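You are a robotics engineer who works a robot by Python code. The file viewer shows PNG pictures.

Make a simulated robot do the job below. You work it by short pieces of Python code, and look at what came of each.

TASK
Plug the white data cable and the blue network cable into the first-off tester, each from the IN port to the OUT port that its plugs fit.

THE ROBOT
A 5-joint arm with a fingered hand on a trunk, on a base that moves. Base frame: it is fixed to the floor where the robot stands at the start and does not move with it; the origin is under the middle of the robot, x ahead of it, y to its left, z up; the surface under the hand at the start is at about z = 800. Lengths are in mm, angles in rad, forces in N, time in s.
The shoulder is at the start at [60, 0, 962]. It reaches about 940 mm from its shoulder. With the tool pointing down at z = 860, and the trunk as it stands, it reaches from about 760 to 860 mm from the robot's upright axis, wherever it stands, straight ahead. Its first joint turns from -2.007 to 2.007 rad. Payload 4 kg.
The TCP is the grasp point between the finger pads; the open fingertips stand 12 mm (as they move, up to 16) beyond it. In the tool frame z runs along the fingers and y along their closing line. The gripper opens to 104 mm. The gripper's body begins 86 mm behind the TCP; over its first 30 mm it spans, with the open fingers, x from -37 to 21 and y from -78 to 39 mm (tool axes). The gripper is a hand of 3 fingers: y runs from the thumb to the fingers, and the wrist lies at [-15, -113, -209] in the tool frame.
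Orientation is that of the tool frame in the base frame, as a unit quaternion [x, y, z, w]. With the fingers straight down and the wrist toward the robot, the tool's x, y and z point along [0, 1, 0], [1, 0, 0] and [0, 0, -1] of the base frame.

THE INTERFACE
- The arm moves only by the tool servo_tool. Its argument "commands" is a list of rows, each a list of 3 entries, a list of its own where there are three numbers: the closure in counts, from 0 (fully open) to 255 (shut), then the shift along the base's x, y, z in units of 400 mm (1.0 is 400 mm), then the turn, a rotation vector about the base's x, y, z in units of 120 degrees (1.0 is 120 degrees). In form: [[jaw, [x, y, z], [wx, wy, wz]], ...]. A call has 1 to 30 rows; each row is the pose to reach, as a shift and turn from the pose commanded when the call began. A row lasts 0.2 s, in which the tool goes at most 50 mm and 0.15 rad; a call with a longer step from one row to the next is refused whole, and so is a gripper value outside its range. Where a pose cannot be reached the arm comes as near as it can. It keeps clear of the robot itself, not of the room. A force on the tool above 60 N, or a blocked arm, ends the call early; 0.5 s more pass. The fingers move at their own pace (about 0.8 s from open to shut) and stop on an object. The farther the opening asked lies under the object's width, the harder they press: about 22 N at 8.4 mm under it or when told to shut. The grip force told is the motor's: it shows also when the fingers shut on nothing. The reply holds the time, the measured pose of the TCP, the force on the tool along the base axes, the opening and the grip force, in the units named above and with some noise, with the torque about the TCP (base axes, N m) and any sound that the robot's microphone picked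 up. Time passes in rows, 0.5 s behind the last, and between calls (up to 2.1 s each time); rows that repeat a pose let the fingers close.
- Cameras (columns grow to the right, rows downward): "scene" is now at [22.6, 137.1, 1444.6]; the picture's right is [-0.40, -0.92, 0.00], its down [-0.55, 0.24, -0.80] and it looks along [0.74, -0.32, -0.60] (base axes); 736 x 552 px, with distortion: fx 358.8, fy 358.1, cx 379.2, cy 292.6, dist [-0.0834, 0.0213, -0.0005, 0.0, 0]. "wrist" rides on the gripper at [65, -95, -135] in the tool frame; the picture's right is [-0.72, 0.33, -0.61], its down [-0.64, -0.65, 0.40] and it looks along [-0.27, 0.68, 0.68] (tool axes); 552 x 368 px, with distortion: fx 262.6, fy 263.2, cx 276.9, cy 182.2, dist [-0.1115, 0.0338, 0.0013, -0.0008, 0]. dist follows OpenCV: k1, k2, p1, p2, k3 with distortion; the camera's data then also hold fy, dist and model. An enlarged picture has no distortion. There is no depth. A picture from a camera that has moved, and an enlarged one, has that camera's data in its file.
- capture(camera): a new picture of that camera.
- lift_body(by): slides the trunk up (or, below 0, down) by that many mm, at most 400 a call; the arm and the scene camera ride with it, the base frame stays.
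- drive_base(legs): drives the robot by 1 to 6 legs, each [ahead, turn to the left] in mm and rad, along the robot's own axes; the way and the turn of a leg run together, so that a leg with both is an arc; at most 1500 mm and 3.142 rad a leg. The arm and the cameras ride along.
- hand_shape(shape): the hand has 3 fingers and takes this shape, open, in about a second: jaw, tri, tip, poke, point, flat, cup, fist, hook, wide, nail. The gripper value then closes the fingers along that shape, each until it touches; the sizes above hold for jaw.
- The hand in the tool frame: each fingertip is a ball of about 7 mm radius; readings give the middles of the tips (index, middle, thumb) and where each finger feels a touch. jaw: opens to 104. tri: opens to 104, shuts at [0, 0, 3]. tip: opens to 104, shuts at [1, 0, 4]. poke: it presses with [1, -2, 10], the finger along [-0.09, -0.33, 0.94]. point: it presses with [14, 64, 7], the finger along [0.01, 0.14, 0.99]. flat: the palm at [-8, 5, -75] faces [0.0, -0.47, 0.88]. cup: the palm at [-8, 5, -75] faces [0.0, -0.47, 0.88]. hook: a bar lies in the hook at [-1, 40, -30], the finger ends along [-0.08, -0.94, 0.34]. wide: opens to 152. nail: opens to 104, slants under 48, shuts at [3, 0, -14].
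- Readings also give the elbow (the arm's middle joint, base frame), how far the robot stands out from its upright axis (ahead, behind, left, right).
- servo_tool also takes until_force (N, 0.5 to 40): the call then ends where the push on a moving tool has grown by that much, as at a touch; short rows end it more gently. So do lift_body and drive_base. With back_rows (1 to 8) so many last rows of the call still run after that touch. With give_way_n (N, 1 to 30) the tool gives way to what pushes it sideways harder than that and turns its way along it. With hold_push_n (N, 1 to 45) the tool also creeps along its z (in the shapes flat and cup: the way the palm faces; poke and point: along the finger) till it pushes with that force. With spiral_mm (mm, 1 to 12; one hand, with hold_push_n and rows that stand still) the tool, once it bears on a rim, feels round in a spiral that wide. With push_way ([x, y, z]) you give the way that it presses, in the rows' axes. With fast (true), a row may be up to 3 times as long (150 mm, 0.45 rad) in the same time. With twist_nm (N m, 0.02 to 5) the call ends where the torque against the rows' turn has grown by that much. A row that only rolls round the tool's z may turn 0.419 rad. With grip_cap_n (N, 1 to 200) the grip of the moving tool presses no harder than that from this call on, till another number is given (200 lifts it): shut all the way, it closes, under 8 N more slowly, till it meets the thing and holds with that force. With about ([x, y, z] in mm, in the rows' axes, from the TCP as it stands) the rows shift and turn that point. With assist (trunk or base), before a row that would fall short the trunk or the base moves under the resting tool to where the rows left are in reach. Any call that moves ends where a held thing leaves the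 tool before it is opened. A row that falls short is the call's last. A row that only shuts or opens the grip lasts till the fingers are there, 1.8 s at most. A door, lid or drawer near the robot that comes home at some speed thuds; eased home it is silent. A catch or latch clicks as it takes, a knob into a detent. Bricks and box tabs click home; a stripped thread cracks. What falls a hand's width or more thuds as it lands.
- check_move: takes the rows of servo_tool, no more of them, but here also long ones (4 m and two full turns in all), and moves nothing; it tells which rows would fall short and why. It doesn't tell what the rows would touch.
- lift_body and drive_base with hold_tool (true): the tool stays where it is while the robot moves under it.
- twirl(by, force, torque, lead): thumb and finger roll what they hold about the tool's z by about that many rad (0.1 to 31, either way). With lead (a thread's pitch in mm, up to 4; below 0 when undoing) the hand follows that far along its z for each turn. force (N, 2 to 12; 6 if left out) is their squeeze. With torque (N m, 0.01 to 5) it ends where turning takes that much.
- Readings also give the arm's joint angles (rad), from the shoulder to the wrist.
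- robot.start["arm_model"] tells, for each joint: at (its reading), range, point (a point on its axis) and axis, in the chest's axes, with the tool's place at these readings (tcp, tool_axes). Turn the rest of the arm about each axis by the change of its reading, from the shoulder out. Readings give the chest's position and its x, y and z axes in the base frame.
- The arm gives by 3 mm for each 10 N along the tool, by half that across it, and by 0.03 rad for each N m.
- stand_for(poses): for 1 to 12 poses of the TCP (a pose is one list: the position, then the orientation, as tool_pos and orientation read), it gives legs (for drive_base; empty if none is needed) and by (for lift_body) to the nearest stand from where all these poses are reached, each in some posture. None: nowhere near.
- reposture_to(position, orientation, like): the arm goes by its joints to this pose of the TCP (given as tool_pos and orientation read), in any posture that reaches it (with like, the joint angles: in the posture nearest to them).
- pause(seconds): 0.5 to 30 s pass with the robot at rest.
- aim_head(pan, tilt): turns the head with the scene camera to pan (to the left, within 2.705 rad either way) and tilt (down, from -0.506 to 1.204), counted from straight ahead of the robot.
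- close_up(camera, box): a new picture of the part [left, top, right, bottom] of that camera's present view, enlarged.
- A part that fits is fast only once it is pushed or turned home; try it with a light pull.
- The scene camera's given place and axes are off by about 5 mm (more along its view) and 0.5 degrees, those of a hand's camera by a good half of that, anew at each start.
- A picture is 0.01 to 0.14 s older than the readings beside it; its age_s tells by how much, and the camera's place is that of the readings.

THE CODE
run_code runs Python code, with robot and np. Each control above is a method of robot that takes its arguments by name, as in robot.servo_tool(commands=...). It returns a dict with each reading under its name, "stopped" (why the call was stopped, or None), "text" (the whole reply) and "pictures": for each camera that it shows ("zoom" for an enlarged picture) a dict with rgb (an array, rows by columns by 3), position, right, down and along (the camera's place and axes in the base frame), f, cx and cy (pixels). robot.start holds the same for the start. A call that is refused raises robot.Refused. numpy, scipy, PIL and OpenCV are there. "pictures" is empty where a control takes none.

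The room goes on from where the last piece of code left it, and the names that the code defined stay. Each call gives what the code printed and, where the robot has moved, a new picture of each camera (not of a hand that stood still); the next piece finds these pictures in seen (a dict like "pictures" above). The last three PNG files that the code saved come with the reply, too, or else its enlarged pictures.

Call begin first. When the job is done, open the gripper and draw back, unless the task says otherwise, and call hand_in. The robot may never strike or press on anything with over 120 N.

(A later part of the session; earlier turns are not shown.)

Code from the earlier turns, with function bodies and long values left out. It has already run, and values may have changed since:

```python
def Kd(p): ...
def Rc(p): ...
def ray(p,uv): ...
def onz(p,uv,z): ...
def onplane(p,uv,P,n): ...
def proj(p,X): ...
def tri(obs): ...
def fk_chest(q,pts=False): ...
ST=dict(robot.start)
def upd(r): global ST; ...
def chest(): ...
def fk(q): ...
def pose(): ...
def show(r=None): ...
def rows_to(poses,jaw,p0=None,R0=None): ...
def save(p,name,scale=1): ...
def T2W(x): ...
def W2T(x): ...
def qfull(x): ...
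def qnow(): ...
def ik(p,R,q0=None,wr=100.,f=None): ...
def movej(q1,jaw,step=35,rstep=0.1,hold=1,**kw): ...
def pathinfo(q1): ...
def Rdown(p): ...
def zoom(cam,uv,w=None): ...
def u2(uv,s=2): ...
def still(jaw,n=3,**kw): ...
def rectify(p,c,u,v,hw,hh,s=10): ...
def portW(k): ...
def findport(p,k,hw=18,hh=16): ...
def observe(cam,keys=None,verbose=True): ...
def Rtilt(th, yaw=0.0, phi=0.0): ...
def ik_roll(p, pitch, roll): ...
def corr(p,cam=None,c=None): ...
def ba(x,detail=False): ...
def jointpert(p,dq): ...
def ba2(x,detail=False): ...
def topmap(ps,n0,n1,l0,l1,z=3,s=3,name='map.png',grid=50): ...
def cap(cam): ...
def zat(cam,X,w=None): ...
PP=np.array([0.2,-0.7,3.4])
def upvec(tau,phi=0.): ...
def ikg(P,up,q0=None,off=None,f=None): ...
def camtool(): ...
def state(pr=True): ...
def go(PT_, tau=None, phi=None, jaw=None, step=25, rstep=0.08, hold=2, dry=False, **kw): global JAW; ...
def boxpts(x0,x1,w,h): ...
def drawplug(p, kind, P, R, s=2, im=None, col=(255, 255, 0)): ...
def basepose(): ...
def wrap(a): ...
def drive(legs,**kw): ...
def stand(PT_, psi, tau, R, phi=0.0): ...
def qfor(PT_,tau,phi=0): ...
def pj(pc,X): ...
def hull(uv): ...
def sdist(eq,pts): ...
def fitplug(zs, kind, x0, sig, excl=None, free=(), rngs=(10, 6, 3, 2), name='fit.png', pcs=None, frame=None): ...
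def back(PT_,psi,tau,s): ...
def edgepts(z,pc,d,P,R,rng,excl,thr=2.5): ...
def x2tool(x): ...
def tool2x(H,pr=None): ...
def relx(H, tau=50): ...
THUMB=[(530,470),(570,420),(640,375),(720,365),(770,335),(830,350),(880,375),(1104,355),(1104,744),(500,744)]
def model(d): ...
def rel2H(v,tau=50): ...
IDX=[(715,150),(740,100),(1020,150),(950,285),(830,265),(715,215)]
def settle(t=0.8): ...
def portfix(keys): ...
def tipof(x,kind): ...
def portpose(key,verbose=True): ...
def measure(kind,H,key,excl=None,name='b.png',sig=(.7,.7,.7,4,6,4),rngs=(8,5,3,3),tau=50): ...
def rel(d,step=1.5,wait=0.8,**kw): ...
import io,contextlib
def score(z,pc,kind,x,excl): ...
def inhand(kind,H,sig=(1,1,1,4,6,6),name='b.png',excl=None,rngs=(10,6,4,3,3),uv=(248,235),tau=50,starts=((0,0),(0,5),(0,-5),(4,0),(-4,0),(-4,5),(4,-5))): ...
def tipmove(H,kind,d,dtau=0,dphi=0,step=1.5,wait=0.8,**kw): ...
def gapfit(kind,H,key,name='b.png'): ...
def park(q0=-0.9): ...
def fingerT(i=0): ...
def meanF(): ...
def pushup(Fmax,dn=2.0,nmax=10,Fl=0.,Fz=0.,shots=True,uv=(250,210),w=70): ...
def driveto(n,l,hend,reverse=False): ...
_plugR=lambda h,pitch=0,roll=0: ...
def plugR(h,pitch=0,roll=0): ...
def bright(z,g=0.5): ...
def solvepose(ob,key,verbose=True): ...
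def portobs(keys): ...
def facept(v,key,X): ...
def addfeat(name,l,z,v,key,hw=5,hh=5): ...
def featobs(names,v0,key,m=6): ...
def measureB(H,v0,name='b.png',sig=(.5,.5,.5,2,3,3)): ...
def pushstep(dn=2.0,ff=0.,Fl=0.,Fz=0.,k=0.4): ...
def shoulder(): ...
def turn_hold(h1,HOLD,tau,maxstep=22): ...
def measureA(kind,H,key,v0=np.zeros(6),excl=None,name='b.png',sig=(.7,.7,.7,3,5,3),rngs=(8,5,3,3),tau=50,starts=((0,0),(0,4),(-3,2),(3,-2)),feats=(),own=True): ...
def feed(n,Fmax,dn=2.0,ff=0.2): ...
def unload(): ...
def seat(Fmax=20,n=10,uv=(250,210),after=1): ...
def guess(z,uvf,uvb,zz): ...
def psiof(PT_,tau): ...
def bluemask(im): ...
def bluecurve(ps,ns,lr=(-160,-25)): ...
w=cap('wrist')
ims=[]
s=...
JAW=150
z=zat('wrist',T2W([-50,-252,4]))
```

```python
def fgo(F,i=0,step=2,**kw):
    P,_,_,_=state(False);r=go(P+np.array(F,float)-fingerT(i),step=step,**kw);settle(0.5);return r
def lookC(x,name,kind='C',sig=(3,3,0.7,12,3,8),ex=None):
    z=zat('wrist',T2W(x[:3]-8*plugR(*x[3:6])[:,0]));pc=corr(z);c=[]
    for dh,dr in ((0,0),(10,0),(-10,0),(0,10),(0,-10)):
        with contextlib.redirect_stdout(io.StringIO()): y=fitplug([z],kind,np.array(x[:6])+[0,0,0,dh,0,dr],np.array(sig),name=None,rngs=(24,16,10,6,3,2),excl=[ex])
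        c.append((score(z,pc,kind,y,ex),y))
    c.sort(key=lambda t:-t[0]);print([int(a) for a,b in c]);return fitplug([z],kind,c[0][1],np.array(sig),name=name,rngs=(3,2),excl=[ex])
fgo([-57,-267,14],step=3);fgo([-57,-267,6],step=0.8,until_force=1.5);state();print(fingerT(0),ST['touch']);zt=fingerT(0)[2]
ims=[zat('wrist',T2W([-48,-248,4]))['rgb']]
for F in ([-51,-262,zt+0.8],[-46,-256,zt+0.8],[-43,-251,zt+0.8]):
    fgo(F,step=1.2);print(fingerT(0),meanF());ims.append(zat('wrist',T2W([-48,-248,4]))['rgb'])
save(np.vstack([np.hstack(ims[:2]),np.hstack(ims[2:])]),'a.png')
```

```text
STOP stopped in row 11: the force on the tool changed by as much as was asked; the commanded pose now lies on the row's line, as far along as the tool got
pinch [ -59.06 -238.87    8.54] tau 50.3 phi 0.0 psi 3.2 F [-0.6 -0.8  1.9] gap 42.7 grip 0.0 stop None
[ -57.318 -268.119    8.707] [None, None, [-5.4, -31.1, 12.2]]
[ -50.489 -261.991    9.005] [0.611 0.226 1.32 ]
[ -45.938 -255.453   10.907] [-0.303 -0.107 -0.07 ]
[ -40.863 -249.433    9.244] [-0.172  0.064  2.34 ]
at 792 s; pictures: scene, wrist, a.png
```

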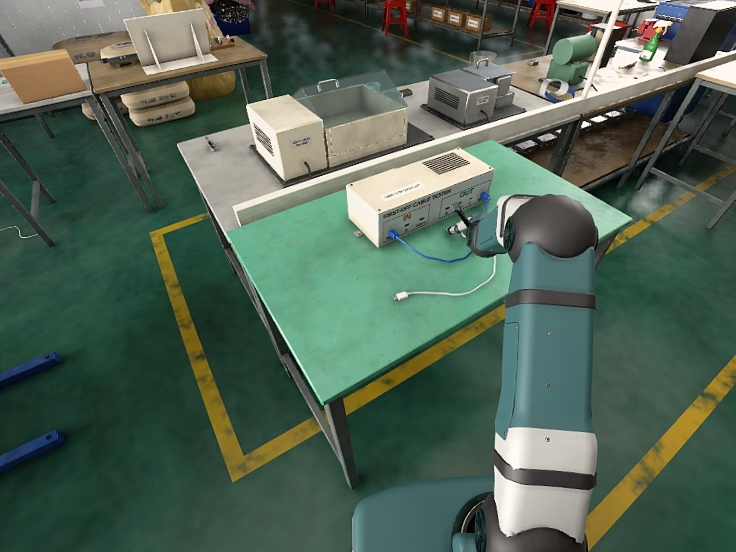

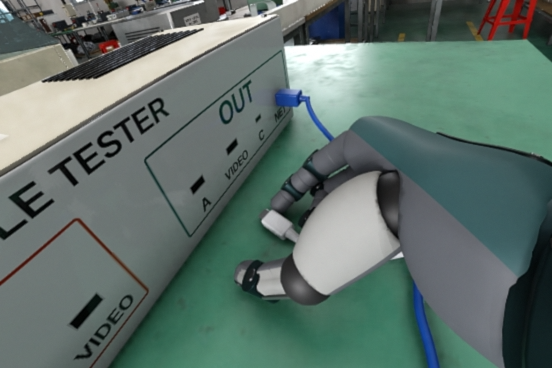

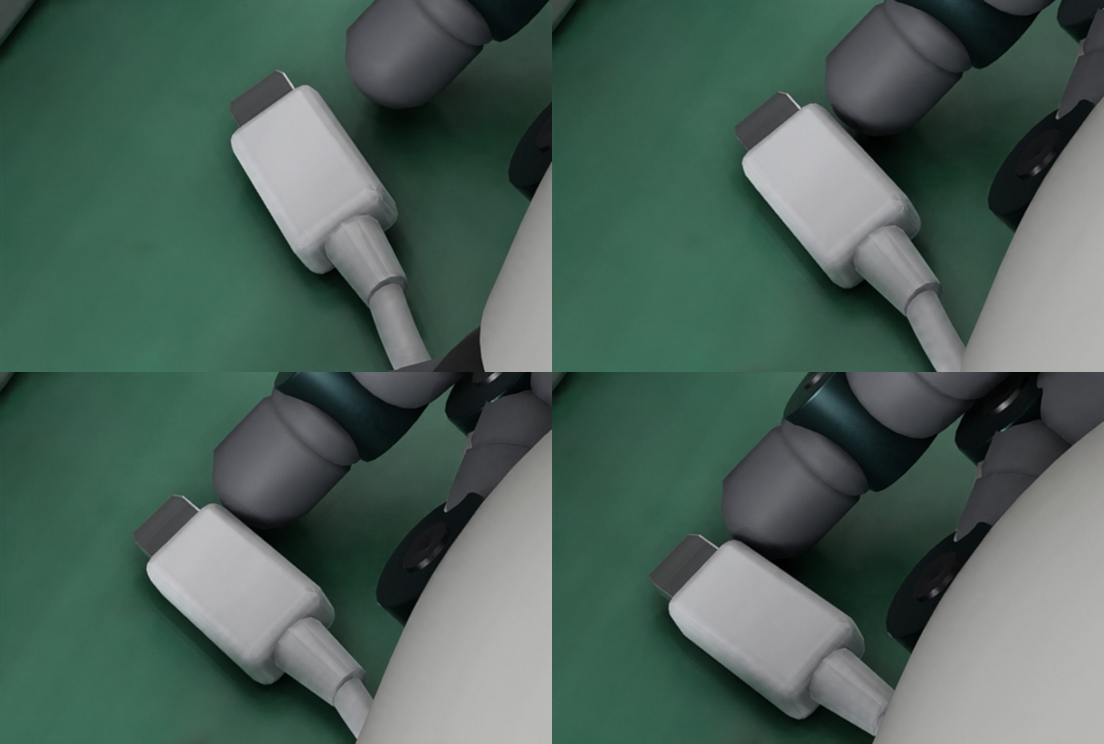

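```python
xc=lookC(np.array([-36,-238,3.8,-18,0,0]),None)
for F in ([-41,-244,zt+1.2],[-41,-239,zt+1.2]):
    fgo(F,step=1.2);print(fingerT(0),meanF())
xc=lookC(xc+[0,9,0,15,0,0],'a.png')
rel([0,-7,4],step=2)
xc=lookC(xc,'b.png')
```

```text
[156, 156, 156, 155, 154]
fit [ -36.63 -237.72    6.91  -24.13   -2.07  -12.88] sd [0.12 0.15 0.2  0.14 0.25 0.53] med res 0.48 180
[ -42.875 -245.702    8.314] [ 0.629 -0.745  2.51 ]
[ -40.805 -239.496    9.084] [ 0.07  -0.199 -0.12 ]
[157, 157, 157, 157, 110]
fit [ -37.83 -226.4     5.48  -17.61   -2.1   -14.11] sd [0.13 0.16 0.22 0.18 0.28 0.59] med res 0.41 183
pinch [ -43.84 -217.57   15.53] tau 50.1 phi 0.0 psi 5.2 F [ 0.3 -0.7 -0.9] gap 44.4 grip 0.1 stop None
   mean F [-0.05  0.25  0.03] torque [-0.02, 0.01, 0.03] touch [None, None, [-5.7, -32.3, 11.2]]
[161, 161, 161, 161, 160]
fit [ -38.63 -227.69    7.15  -19.54   -2.1   -12.9 ] sd [0.12 0.14 0.21 0.15 0.27 0.59] med res 0.44 186
at 799 s; pictures: scene, wrist, a0.png, b0.png
```

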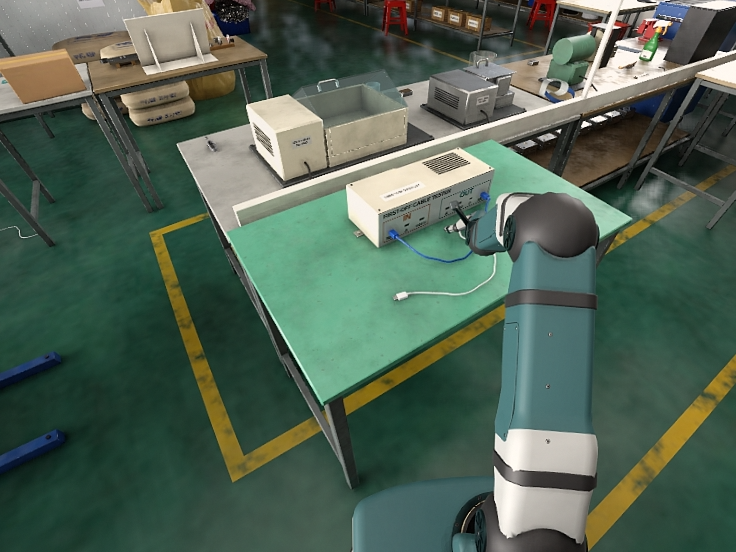

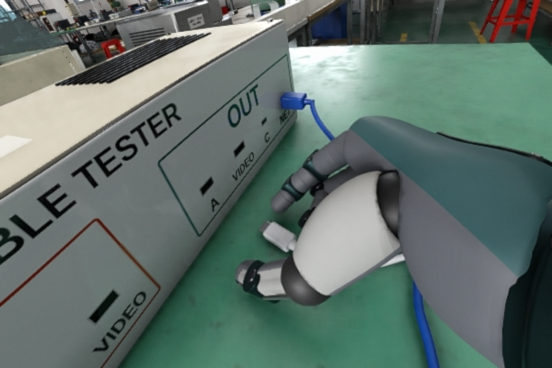

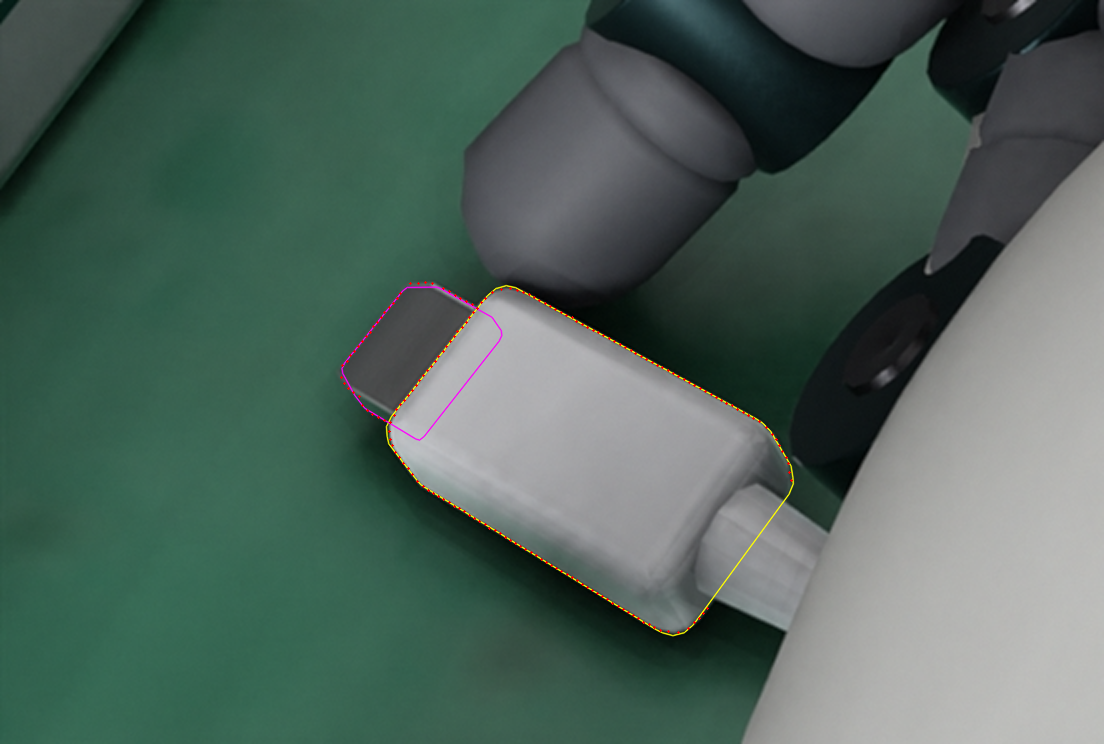

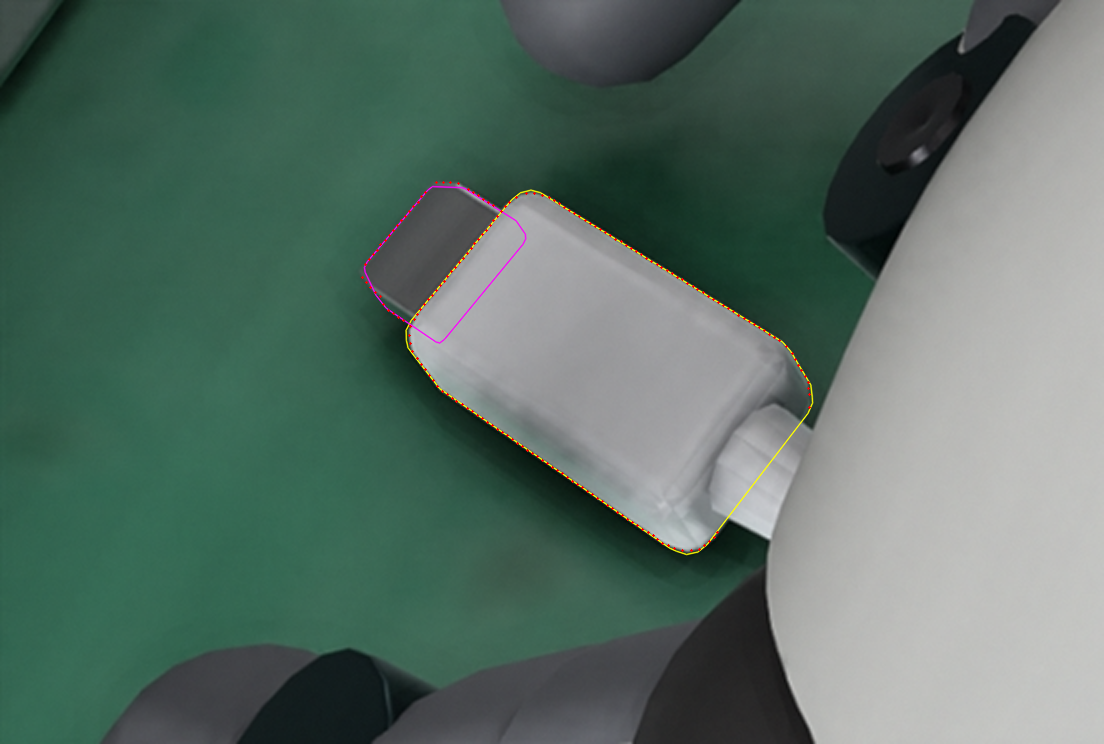

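```python
def graspat(x,back_=13.5,tau=50,jaw=195,press=1.0,cap_=4):
    global JAW
    hd=np.array([np.cos(np.radians(x[3])),np.sin(np.radians(x[3]))]);G=x[:2]-back_*hd
    JAW=jaw;P,_,_,_=state(False)
    go(np.r_[G,max(P[2],16)],tau,0,step=3);settle(0.5)
    P,_,_,_=state();rel(np.r_[G-P[:2],12-P[2]],step=1.5,wait=0.5)
    rel([0,0,-7],step=0.7,until_force=1.5,wait=0.5)
    if press: rel([0,0,-press],step=0.7,wait=0.5)
    JAW=255;still(255,8,grip_cap_n=cap_);settle(0.5);state();print(ST['fingertips'],ST['touch'],meanF())
rel([0,0,6],step=3,wait=0)
graspat(xc+[1,-1.5,0,0,0,0])
P,_,_,ps=state(False);save(zoom('wrist',(248,235),92),'a.png')
H=rel2H([13.5,-2,-5,-10,0,0],50)
H,xc,z=inhand('C',H,sig=(3,2,2,8,5,8),tau=50,excl=[THUMB,IDX],name='b.png',rngs=(16,10,6,4,3,3));print(xc)
```

```text
pinch [ -43.69 -216.49   20.7 ] tau 50.1 phi -0.0 psi 5.2 F [-0.1 -0.8 -0.3] gap 44.4 grip 0.1 stop None
pinch [ -49.32 -224.59   20.45] tau 50.1 phi -0.0 psi 4.5 F [-0.4 -0.3  0.2] gap 21.7 grip 0.0 stop None
pinch [ -50.99 -225.02   10.5 ] tau 50.1 phi 0.0 psi 4.5 F [ 0.1 -0.3 -0.5] gap 22.0 grip 0.1 stop None
   mean F [ 0.17 -0.15  0.24] torque [0.01, 0.01, -0.01] touch [None, None, [-5.7, -32.3, 11.2]]
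STOP stopped in row 6: the force on the tool changed by as much as was asked; the commanded pose now lies on the row's line, as far along as the tool got
pinch [ -51.9  -225.14   10.19] tau 50.0 phi 0.1 psi 4.4 F [-0.4  0.1 -0.5] gap 22.8 grip 0.1 stop None
   mean F [ 0.26 -0.17  0.12] torque [0.02, 0.03, 0.0] touch [None, None, [-5.7, -32.3, 11.2]]
pinch [ -51.57 -224.48   10.06] tau 50.2 phi 0.2 psi 4.4 F [-0.9  0.   2.8] gap 25.8 grip 0.1 stop None
   mean F [ 0.32 -0.03  1.79] torque [0.03, -0.01, 0.08] touch [None, None, [-4.7, -22.0, 11.0]]
pinch [ -52.01 -224.57   10.55] tau 50.2 phi 0.2 psi 4.4 F [-1.4 -0.6  1.7] gap 2.6 grip 3.7 stop None
[[0.9, 9.7, 4.5], [-7.7, -4.6, -54.0], [0.7, -9.3, 3.0]] [[0.9, 6.8, 4.8], None, [-2.0, -4.9, 4.6]] [-0.232 -0.404  2.5  ]
fit [ -34.82 -227.04    4.31   -7.49    2.23  -27.58] sd [0.29 0.3  0.45 0.32 0.42 0.95] med res 0.8 110
in hand [ 16.82  -3.6   -6.16 -11.82   1.9  -26.85] scores [57, 57, 56, 55, 55, 21, 21]
[ -34.931 -226.889    4.47    -7.411    2.145  -27.019]
at 810 s; pictures: scene, wrist, a.png, b0.png
```

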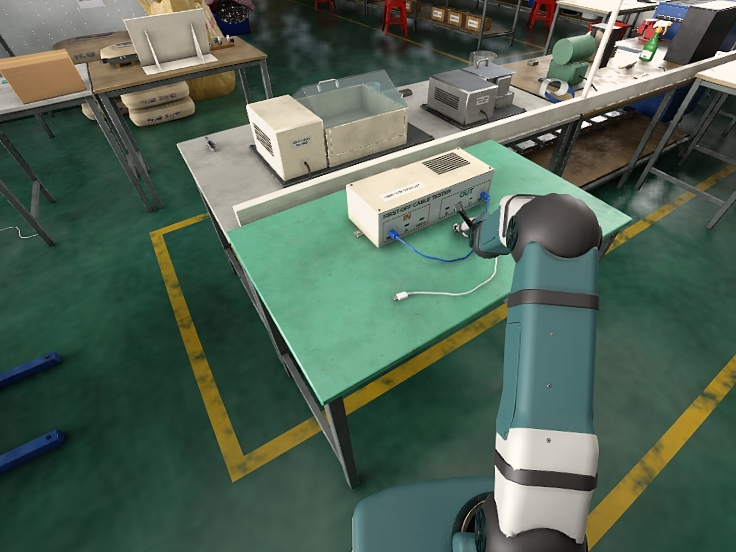

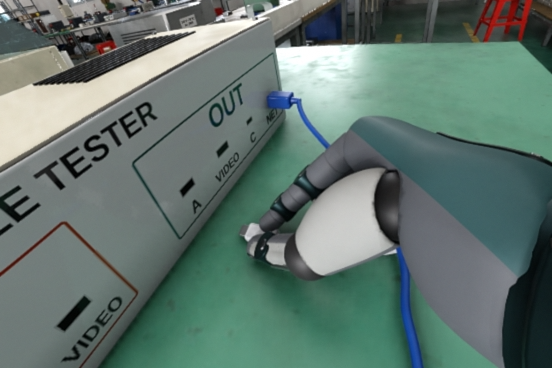

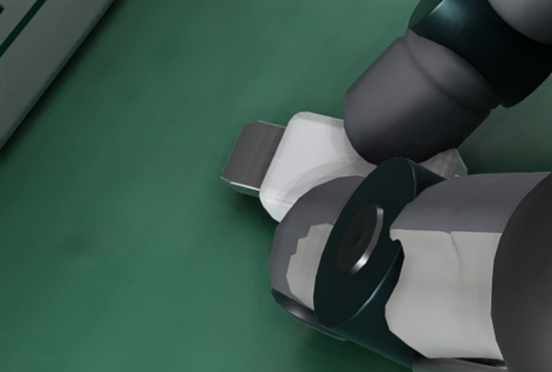

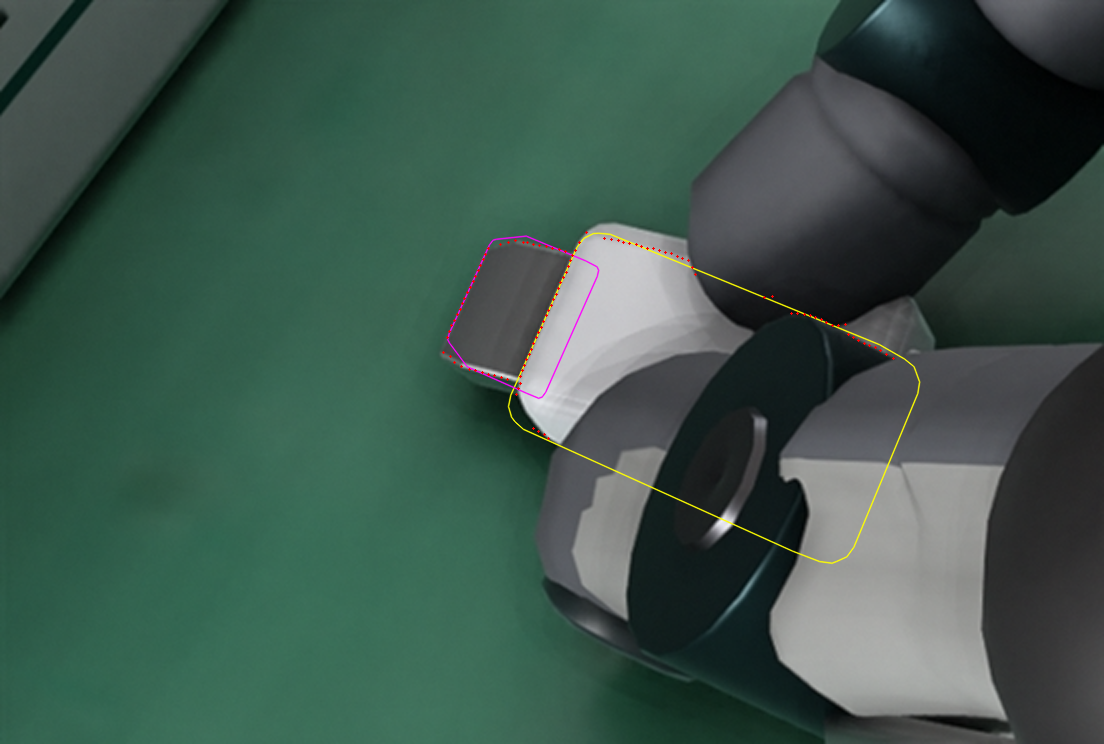

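```python
JAW=195;still(JAW,4);go([-62,-225,55],50,0,step=6);settle(0.5)
upd(robot.hand_shape(shape='nail'));JAW=195;still(JAW,5)
PPtip=PP.copy();PPnail=np.array([2.5,-0.3,-14.5]);PP=PPnail.copy();state()
go([-52,-225,26],50,0,step=5);settle(0.5);state();print(ST['fingertips'])
xc=lookC(np.array([-36,-226,4,-3,0,0]),'a.png')
```

```text
pinch [ -75.38 -228.6    67.41] tau 49.8 phi -0.1 psi 3.9 F [-0.1 -0.4 -1.5] gap 24.6 grip 0.1 stop None
pinch [ -49.57 -223.61   27.62] tau 50.4 phi -0.1 psi 5.0 F [ 0.2  0.4 -0.3] gap 24.6 grip 0.1 stop None
[[1.4, 19.0, -13.1], [-9.1, -3.9, -47.1], [1.4, -20.1, -14.2]]
[129, 128, 128, 128, 126]
fit [ -39.43 -229.21    7.32  -18.11   -1.74  -12.82] sd [0.12 0.16 0.24 0.17 0.3  0.6 ] med res 0.45 161
at 822 s; pictures: scene, wrist, a0.png
```

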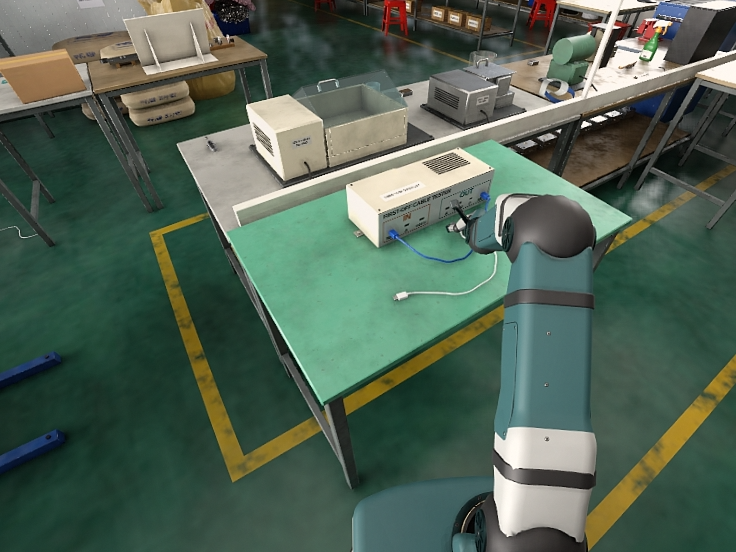

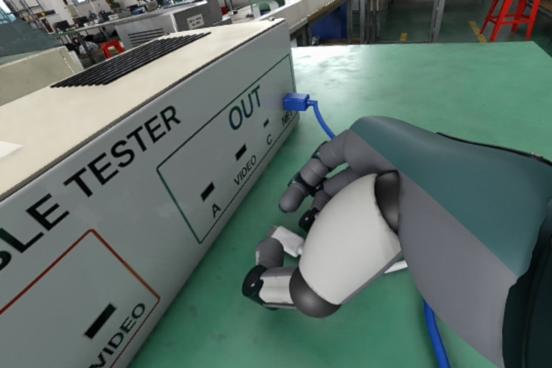

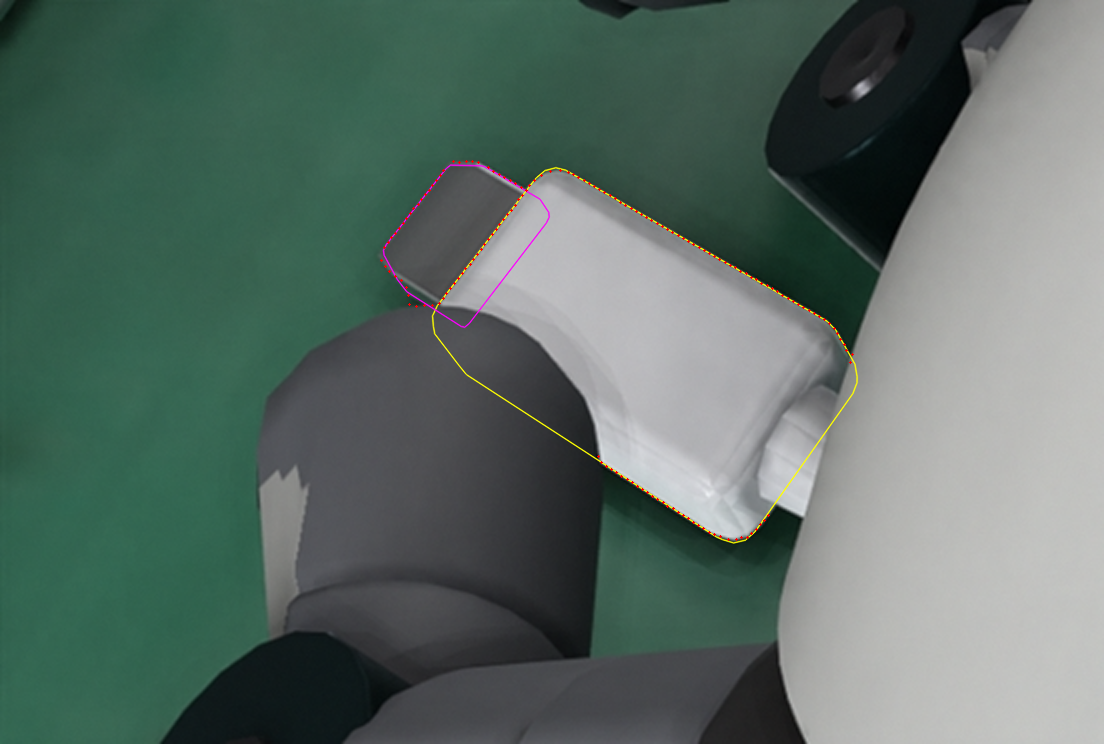

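```python
x=xc+[1.2,-1.8,0,0,0,0];hd=np.array([np.cos(np.radians(x[3])),np.sin(np.radians(x[3]))]);G=x[:2]-13*hd
P,_,_,_=state();rel(np.r_[G-P[:2],16-P[2]],step=2,wait=0.5)
rel([0,0,-12],step=0.7,until_force=2,wait=0.5);rel([0,0,-1],step=0.7,wait=0.5);print(fingerT(0),fingerT(2))
ims=[zoom('wrist',(275,238),92)['rgb']]
JAW=255;still(255,8,grip_cap_n=4);settle(0.5);state();print(ST['fingertips'],ST['touch'],meanF());ims.append(zoom('wrist',(275,238),92)['rgb'])
save(np.vstack(ims),'a.png',1.5)
```

```text
pinch [ -49.57 -223.61   27.62] tau 50.4 phi -0.1 psi 5.0 F [ 0.2  0.4 -0.3] gap 24.6 grip 0.1 stop None
pinch [ -52.31 -225.72   14.31] tau 50.3 phi -0.1 psi 4.9 F [-0.1  1.1 -0.4] gap 24.6 grip 0.1 stop None
   mean F [ 0.18 -0.14  0.09] torque [0.0, -0.04, 0.04] touch [None, None, [-4.8, -20.7, 12.1]]
STOP stopped in row 11: the force on the tool changed by as much as was asked; the commanded pose now lies on the row's line, as far along as the tool got
pinch [ -52.62 -226.86    9.07] tau 50.3 phi 0.0 psi 4.9 F [-0.6  0.1  0.4] gap 25.0 grip 0.0 stop None
   mean F [-0.01 -0.07  1.15] torque [-0.01, 0.05, -0.02] touch [None, [-14.7, 32.8, -26.4], None]
pinch [ -52.87 -226.79    8.76] tau 50.3 phi 0.1 psi 4.9 F [0.5 1.3 1.8] gap 25.7 grip 0.0 stop None
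   mean F [0.64 0.06 2.3 ] torque [-0.04, 0.14, 0.03] touch [None, [-18.0, 31.5, -25.0], None]
[ -50.274 -246.745    7.68 ] [ -55.908 -207.781    9.237]
pinch [ -53.16 -226.9     8.68] tau 50.3 phi 0.0 psi 4.8 F [-0.7 -1.   2.4] gap 8.9 grip 3.8 stop None
[[3.6, 11.0, -13.2], [-9.3, -2.7, -53.7], [2.6, -13.4, -15.3]] [[0.8, 5.6, -9.8], [-10.4, 29.1, -25.1], [0.9, -7.8, -14.6]] [-1.157 -0.643  2.3  ]
at 832 s; pictures: scene, wrist, a.png
```

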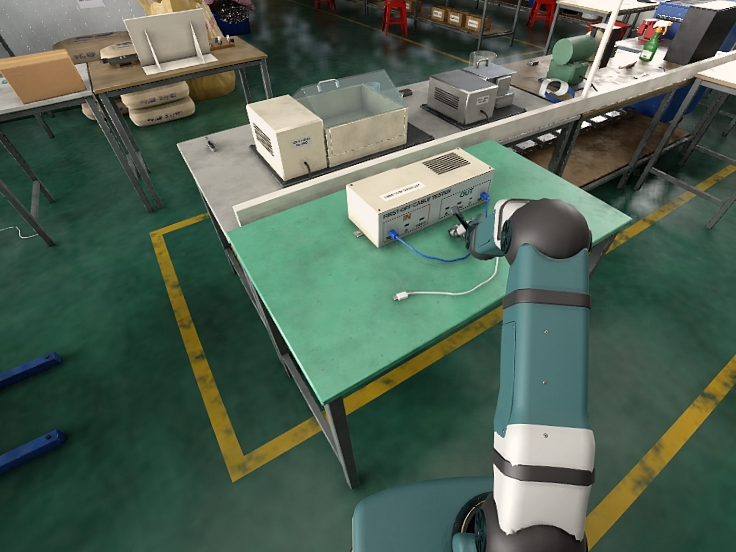

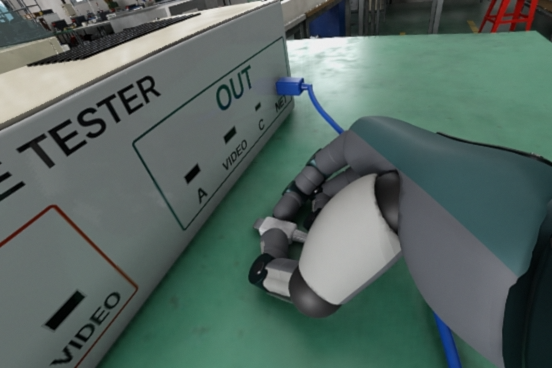

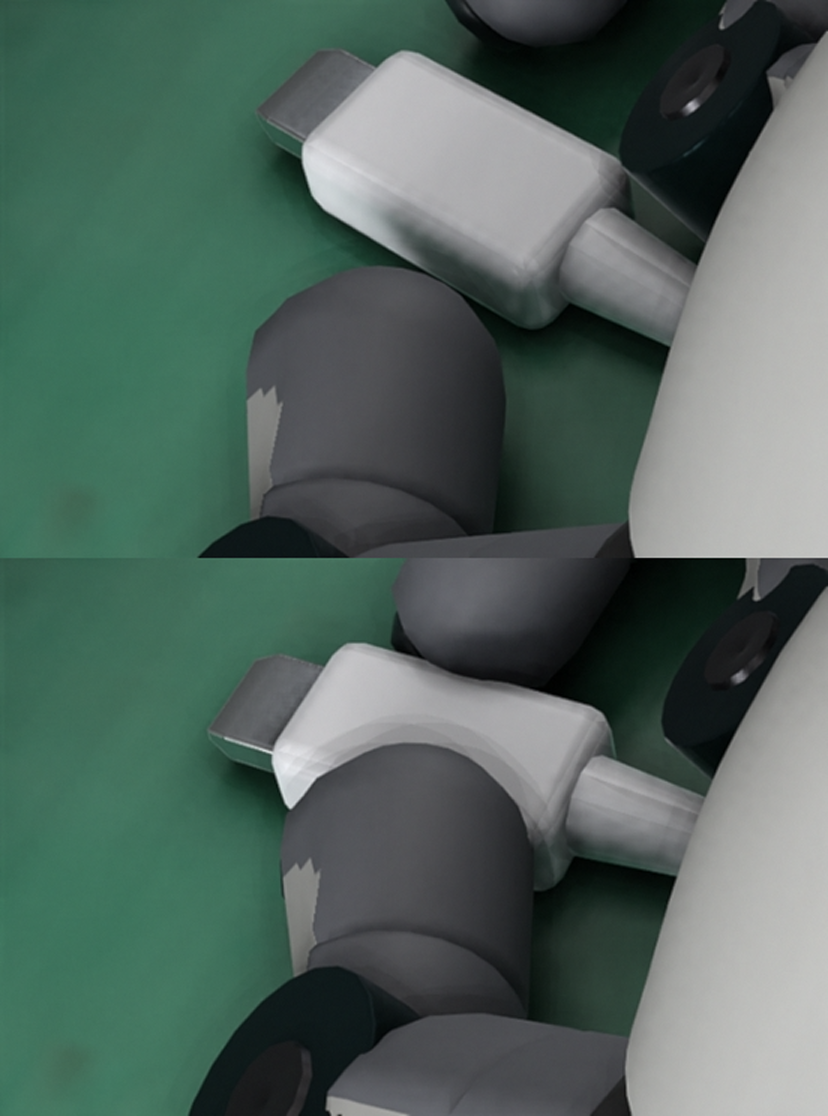

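```python
UVN=(275,238)
THN=[(372,330),(420,265),(480,240),(560,240),(640,275),(700,345),(716,420),(716,744),(360,744)]
IDN=[(505,0),(900,0),(760,150),(700,180),(600,170),(520,130)]
PALM=[(1104,60),(1104,744),(820,744),(850,480),(930,300)]
MIDN=[(870,200),(900,90),(1000,0),(1104,0),(1104,120),(950,290),(900,270)]
EXN=[THN,IDN,PALM,MIDN]
H=rel2H([14,-1,-4,-5,0,0],50)
H,xc,z=inhand('C',H,sig=(3,2,2,8,5,8),tau=50,excl=EXN,uv=UVN,name='a.png',rngs=(16,10,6,4,3,3));print(xc)
rel([0,0,7],step=1.5);print(ST['fingertips'])
H,xc,z=inhand('C',H,sig=(1,1,1,4,5,8),tau=50,excl=EXN,uv=UVN,name='b.png');print(xc)
```

```text
fit [ -39.99 -226.12    3.85   -3.92   -1.23   -1.3 ] sd [0.15 0.18 0.25 0.29 0.34 0.7 ] med res 0.48 125
in hand [13.16 -0.32 -4.9  -8.73 -1.54 -1.36] scores [89, 89, 89, 89, 89, 88, 88]
[ -39.989 -226.107    3.853   -3.896   -1.199   -1.328]
pinch [ -52.8  -226.74   15.18] tau 50.2 phi -0.0 psi 4.8 F [-0.7  0.9 -1.3] gap 8.0 grip 3.4 stop None
   mean F [-0.11  0.12 -0.15] torque [0.0, -0.01, -0.03] touch [[1.3, 4.4, -9.2], None, [-0.2, -8.6, -12.2]]
[[3.6, 10.1, -12.8], [-9.3, -2.7, -53.7], [2.6, -13.4, -15.3]]
fit [ -38.53 -223.74    9.73    2.32    0.8     3.85] sd [0.1  0.12 0.17 0.3  0.34 0.62] med res 0.42 159
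in hand [14.46  1.78 -5.52 -2.54  0.51  3.7 ] scores [122, 91, 52, 52, 52, 51, 51]
[ -38.524 -223.749    9.718    2.262    0.744    3.76 ]
at 834 s; pictures: scene, wrist, a0.png, b0.png
```

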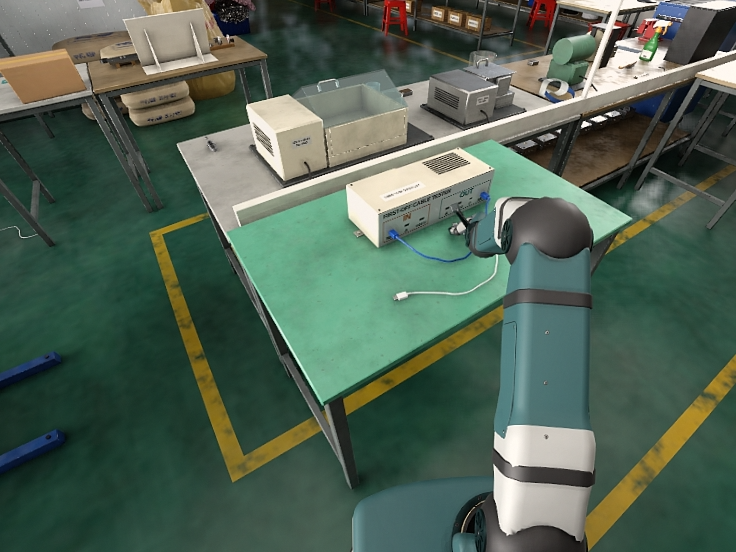

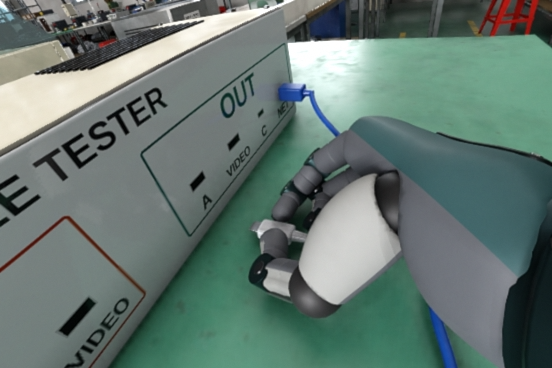

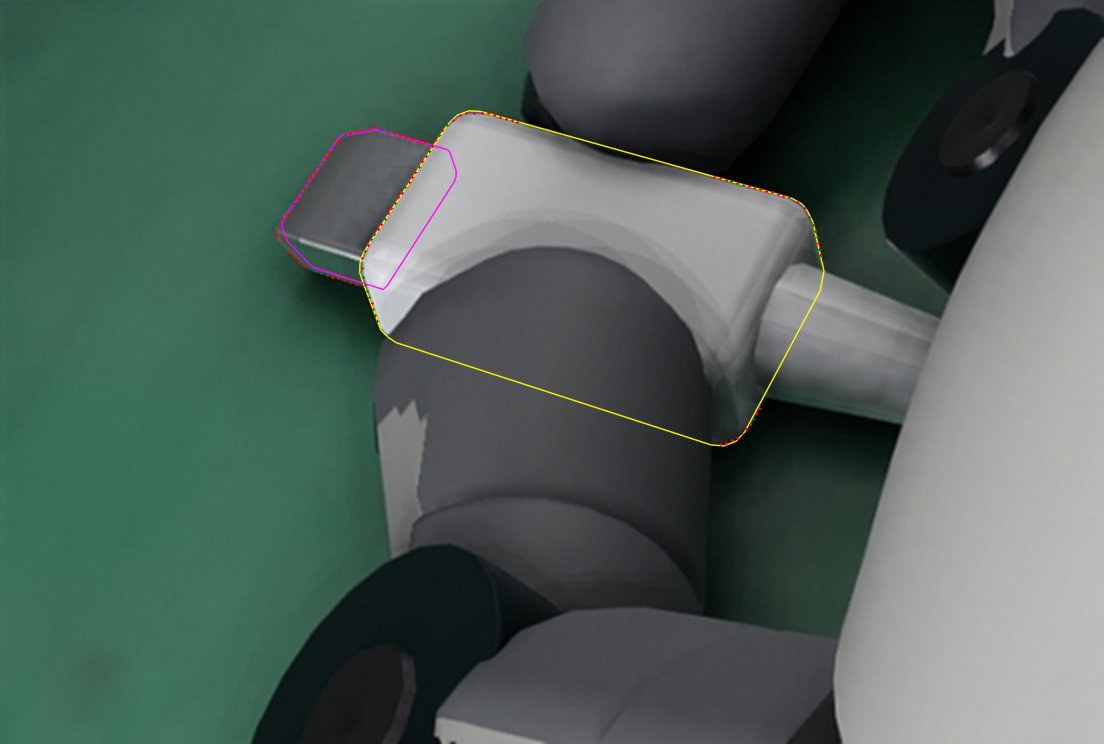

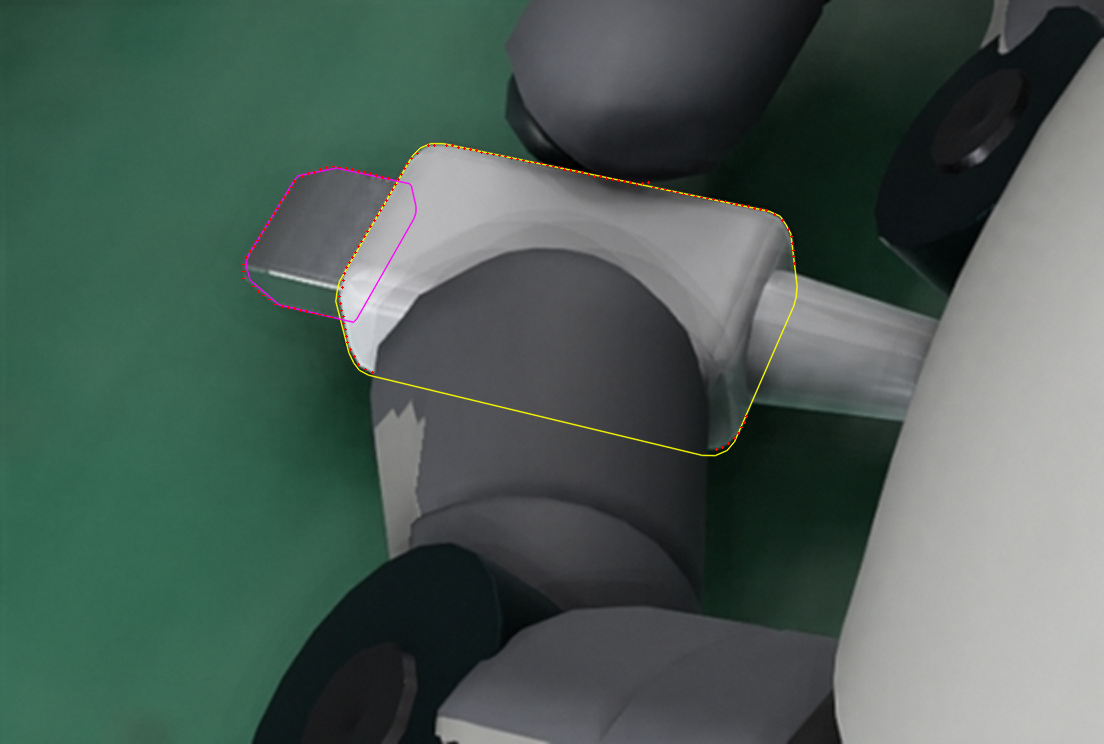

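```python
def inN(H,name=None,sig=(.7,.7,.7,3,3,4),kind='C',ex=None,tau=50):
    return inhand(kind,H,sig=sig,tau=tau,excl=ex or EXN,uv=UVN,name=name,rngs=(8,5,3,3),starts=((0,0),(0,3),(3,0),(-3,0),(0,-3)))
still(255,5,grip_cap_n=8);settle(1);state();print(ST['fingertips'],ST['touch'])
H,xc,z=inN(H,'a.png')
settle(6);state();print(ST['fingertips'],ST['touch'])
H,xc,z=inN(H,'b.png')
```

```text
pinch [ -52.8  -226.73   15.18] tau 50.2 phi -0.0 psi 4.8 F [-0.8  1.2  0.7] gap 7.3 grip 3.5 stop None
[[3.6, 10.1, -12.8], [-9.3, -2.7, -53.7], [2.3, -12.6, -14.7]] [[2.2, 5.4, -9.0], None, [0.4, -8.1, -10.2]]
fit [ -38.44 -223.83    9.6     2.54    0.86    3.62] sd [0.08 0.1  0.13 0.27 0.31 0.58] med res 0.4 158
in hand [14.53  1.68 -5.66 -2.29  0.61  3.47] scores [122, 121, 121, 121, 120]
pinch [ -52.8  -226.73   15.18] tau 50.2 phi -0.0 psi 4.8 F [0.1 0.6 0.8] gap 6.9 grip 3.8 stop None
[[3.6, 9.2, -13.1], [-9.0, -3.2, -55.1], [3.3, -13.4, -14.5]] [[0.7, 3.4, -8.0], None, [-0.9, -7.8, -7.5]]
fit [ -37.93 -224.03    9.34    2.02    7.01   -3.52] sd [0.07 0.09 0.13 0.27 0.35 0.81] med res 0.68 166
in hand [15.01  1.44 -5.9  -2.86  6.63 -3.23] scores [118, 117, 117, 117, 116]
at 842 s; pictures: scene, wrist, a0.png, b0.png
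```

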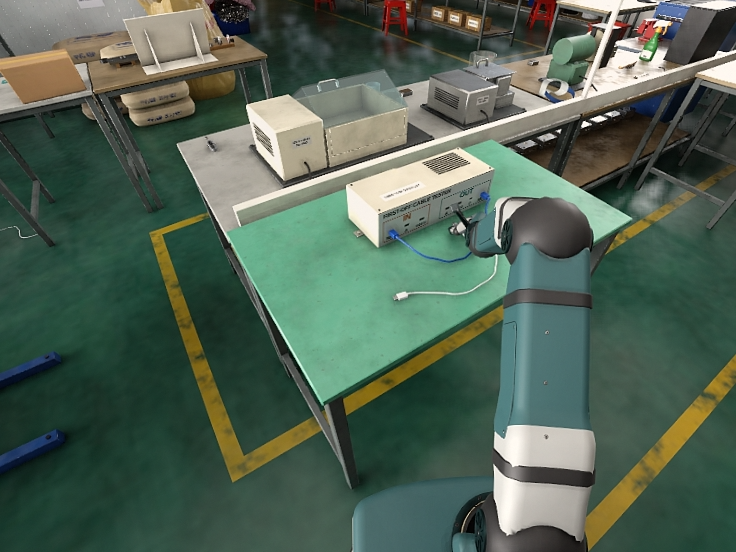

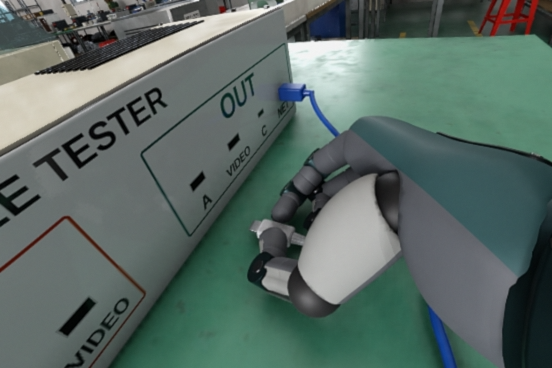

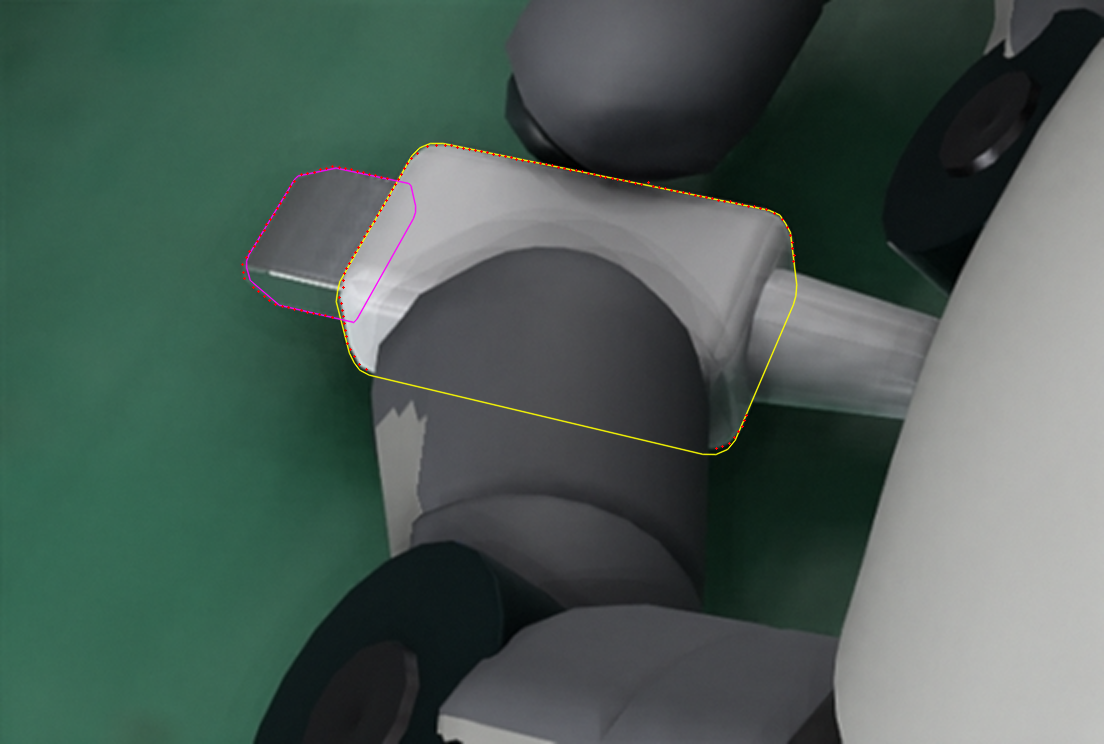

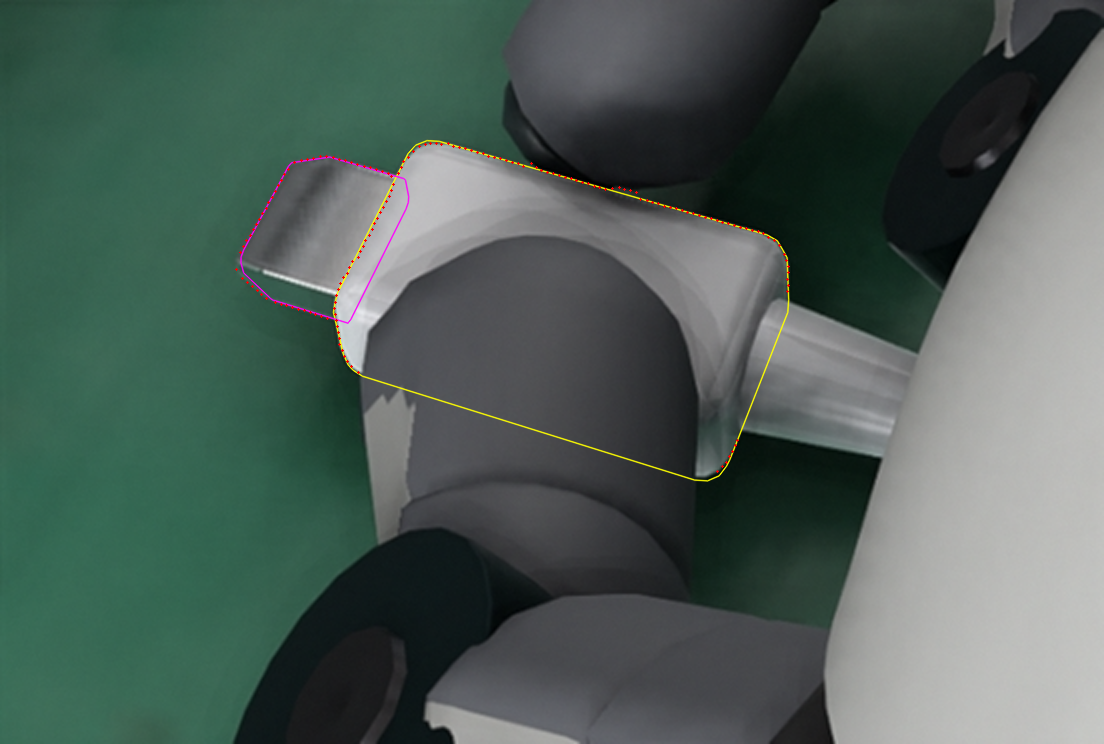

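```python
settle(5);state();print(ST['fingertips'],ST['touch'])
H,xc,z=inN(H,'a.png')
settle(5);state();print(ST['fingertips'],ST['touch'])
H,xc,z=inN(H,'b.png');print(ST['text'])
```

```text
pinch [ -52.79 -226.74   15.18] tau 50.2 phi -0.0 psi 4.8 F [ 0.3 -0.1 -0.1] gap 6.9 grip 3.5 stop None
[[3.6, 9.2, -13.1], [-9.0, -3.2, -55.1], [3.3, -13.4, -14.5]] [[0.0, 4.7, -8.0], None, [-0.5, -7.5, -7.8]]
fit [ -37.84 -224.14    9.17    2.2     7.23   -4.62] sd [0.07 0.09 0.13 0.28 0.37 0.8 ] med res 0.45 167
in hand [15.1   1.32 -6.09 -2.66  6.92 -4.61] scores [120, 120, 118, 117, 116]
pinch [ -52.8  -226.73   15.18] tau 50.2 phi -0.0 psi 4.8 F [-0.2 -0.2 -0.7] gap 6.9 grip 3.4 stop None
[[3.6, 9.2, -13.1], [-9.0, -3.2, -55.1], [3.3, -13.4, -14.5]] [[-0.4, 3.9, -8.4], None, [-0.8, -7.5, -8.3]]
fit [ -37.85 -224.13    9.18    2.1     7.11   -4.69] sd [0.07 0.09 0.13 0.28 0.37 0.81] med res 0.42 168
in hand [15.08  1.34 -6.06 -2.62  6.98 -4.72] scores [121, 121, 121, 120, 120]
clock: 852.4
tool_pos: [578.3, -575.7, 804.6]
orientation: [0.892, -0.157, 0.418, 0.073]
contact_force: [-0.3, -0.1, -0.7]
mean force: [-0.03, 0.07, -0.08]
torque: [0.01, 0.0, -0.02]
finger_gap: 6.9
finger_force: 3.4
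shape: nail
fingertips: [[3.6, 9.2, -13.1], [-9.0, -3.2, -55.1], [3.3, -13.4, -14.5]]
touch: [[-0.4, 3.9, -8.4], -, [-0.8, -7.5, -8.3]]
joint angles: [0.164, 0.85, 0.0, 1.532, 0.0, -0.276, 1.108]
elbow: [342.1, -166.2, 1156.6]
trunk travel left (down, up): [-475.0, 515.0]
robot x, y, heading: [186.3, 133.6, -0.96]
stands out: [826.0, 286.0, 326.0, 326.0]
chest position: [183.3, 134.2, 962.2]
chest axes: [[0.5751, -0.8181, -0.0001], [0.8181, 0.5751, 0.0], [0.0001, 0.0, 1.0]]
head pan, tilt: [-0.052, 0.85]
at 852 s; pictures: scene, wrist, a0.png, b0.png
```

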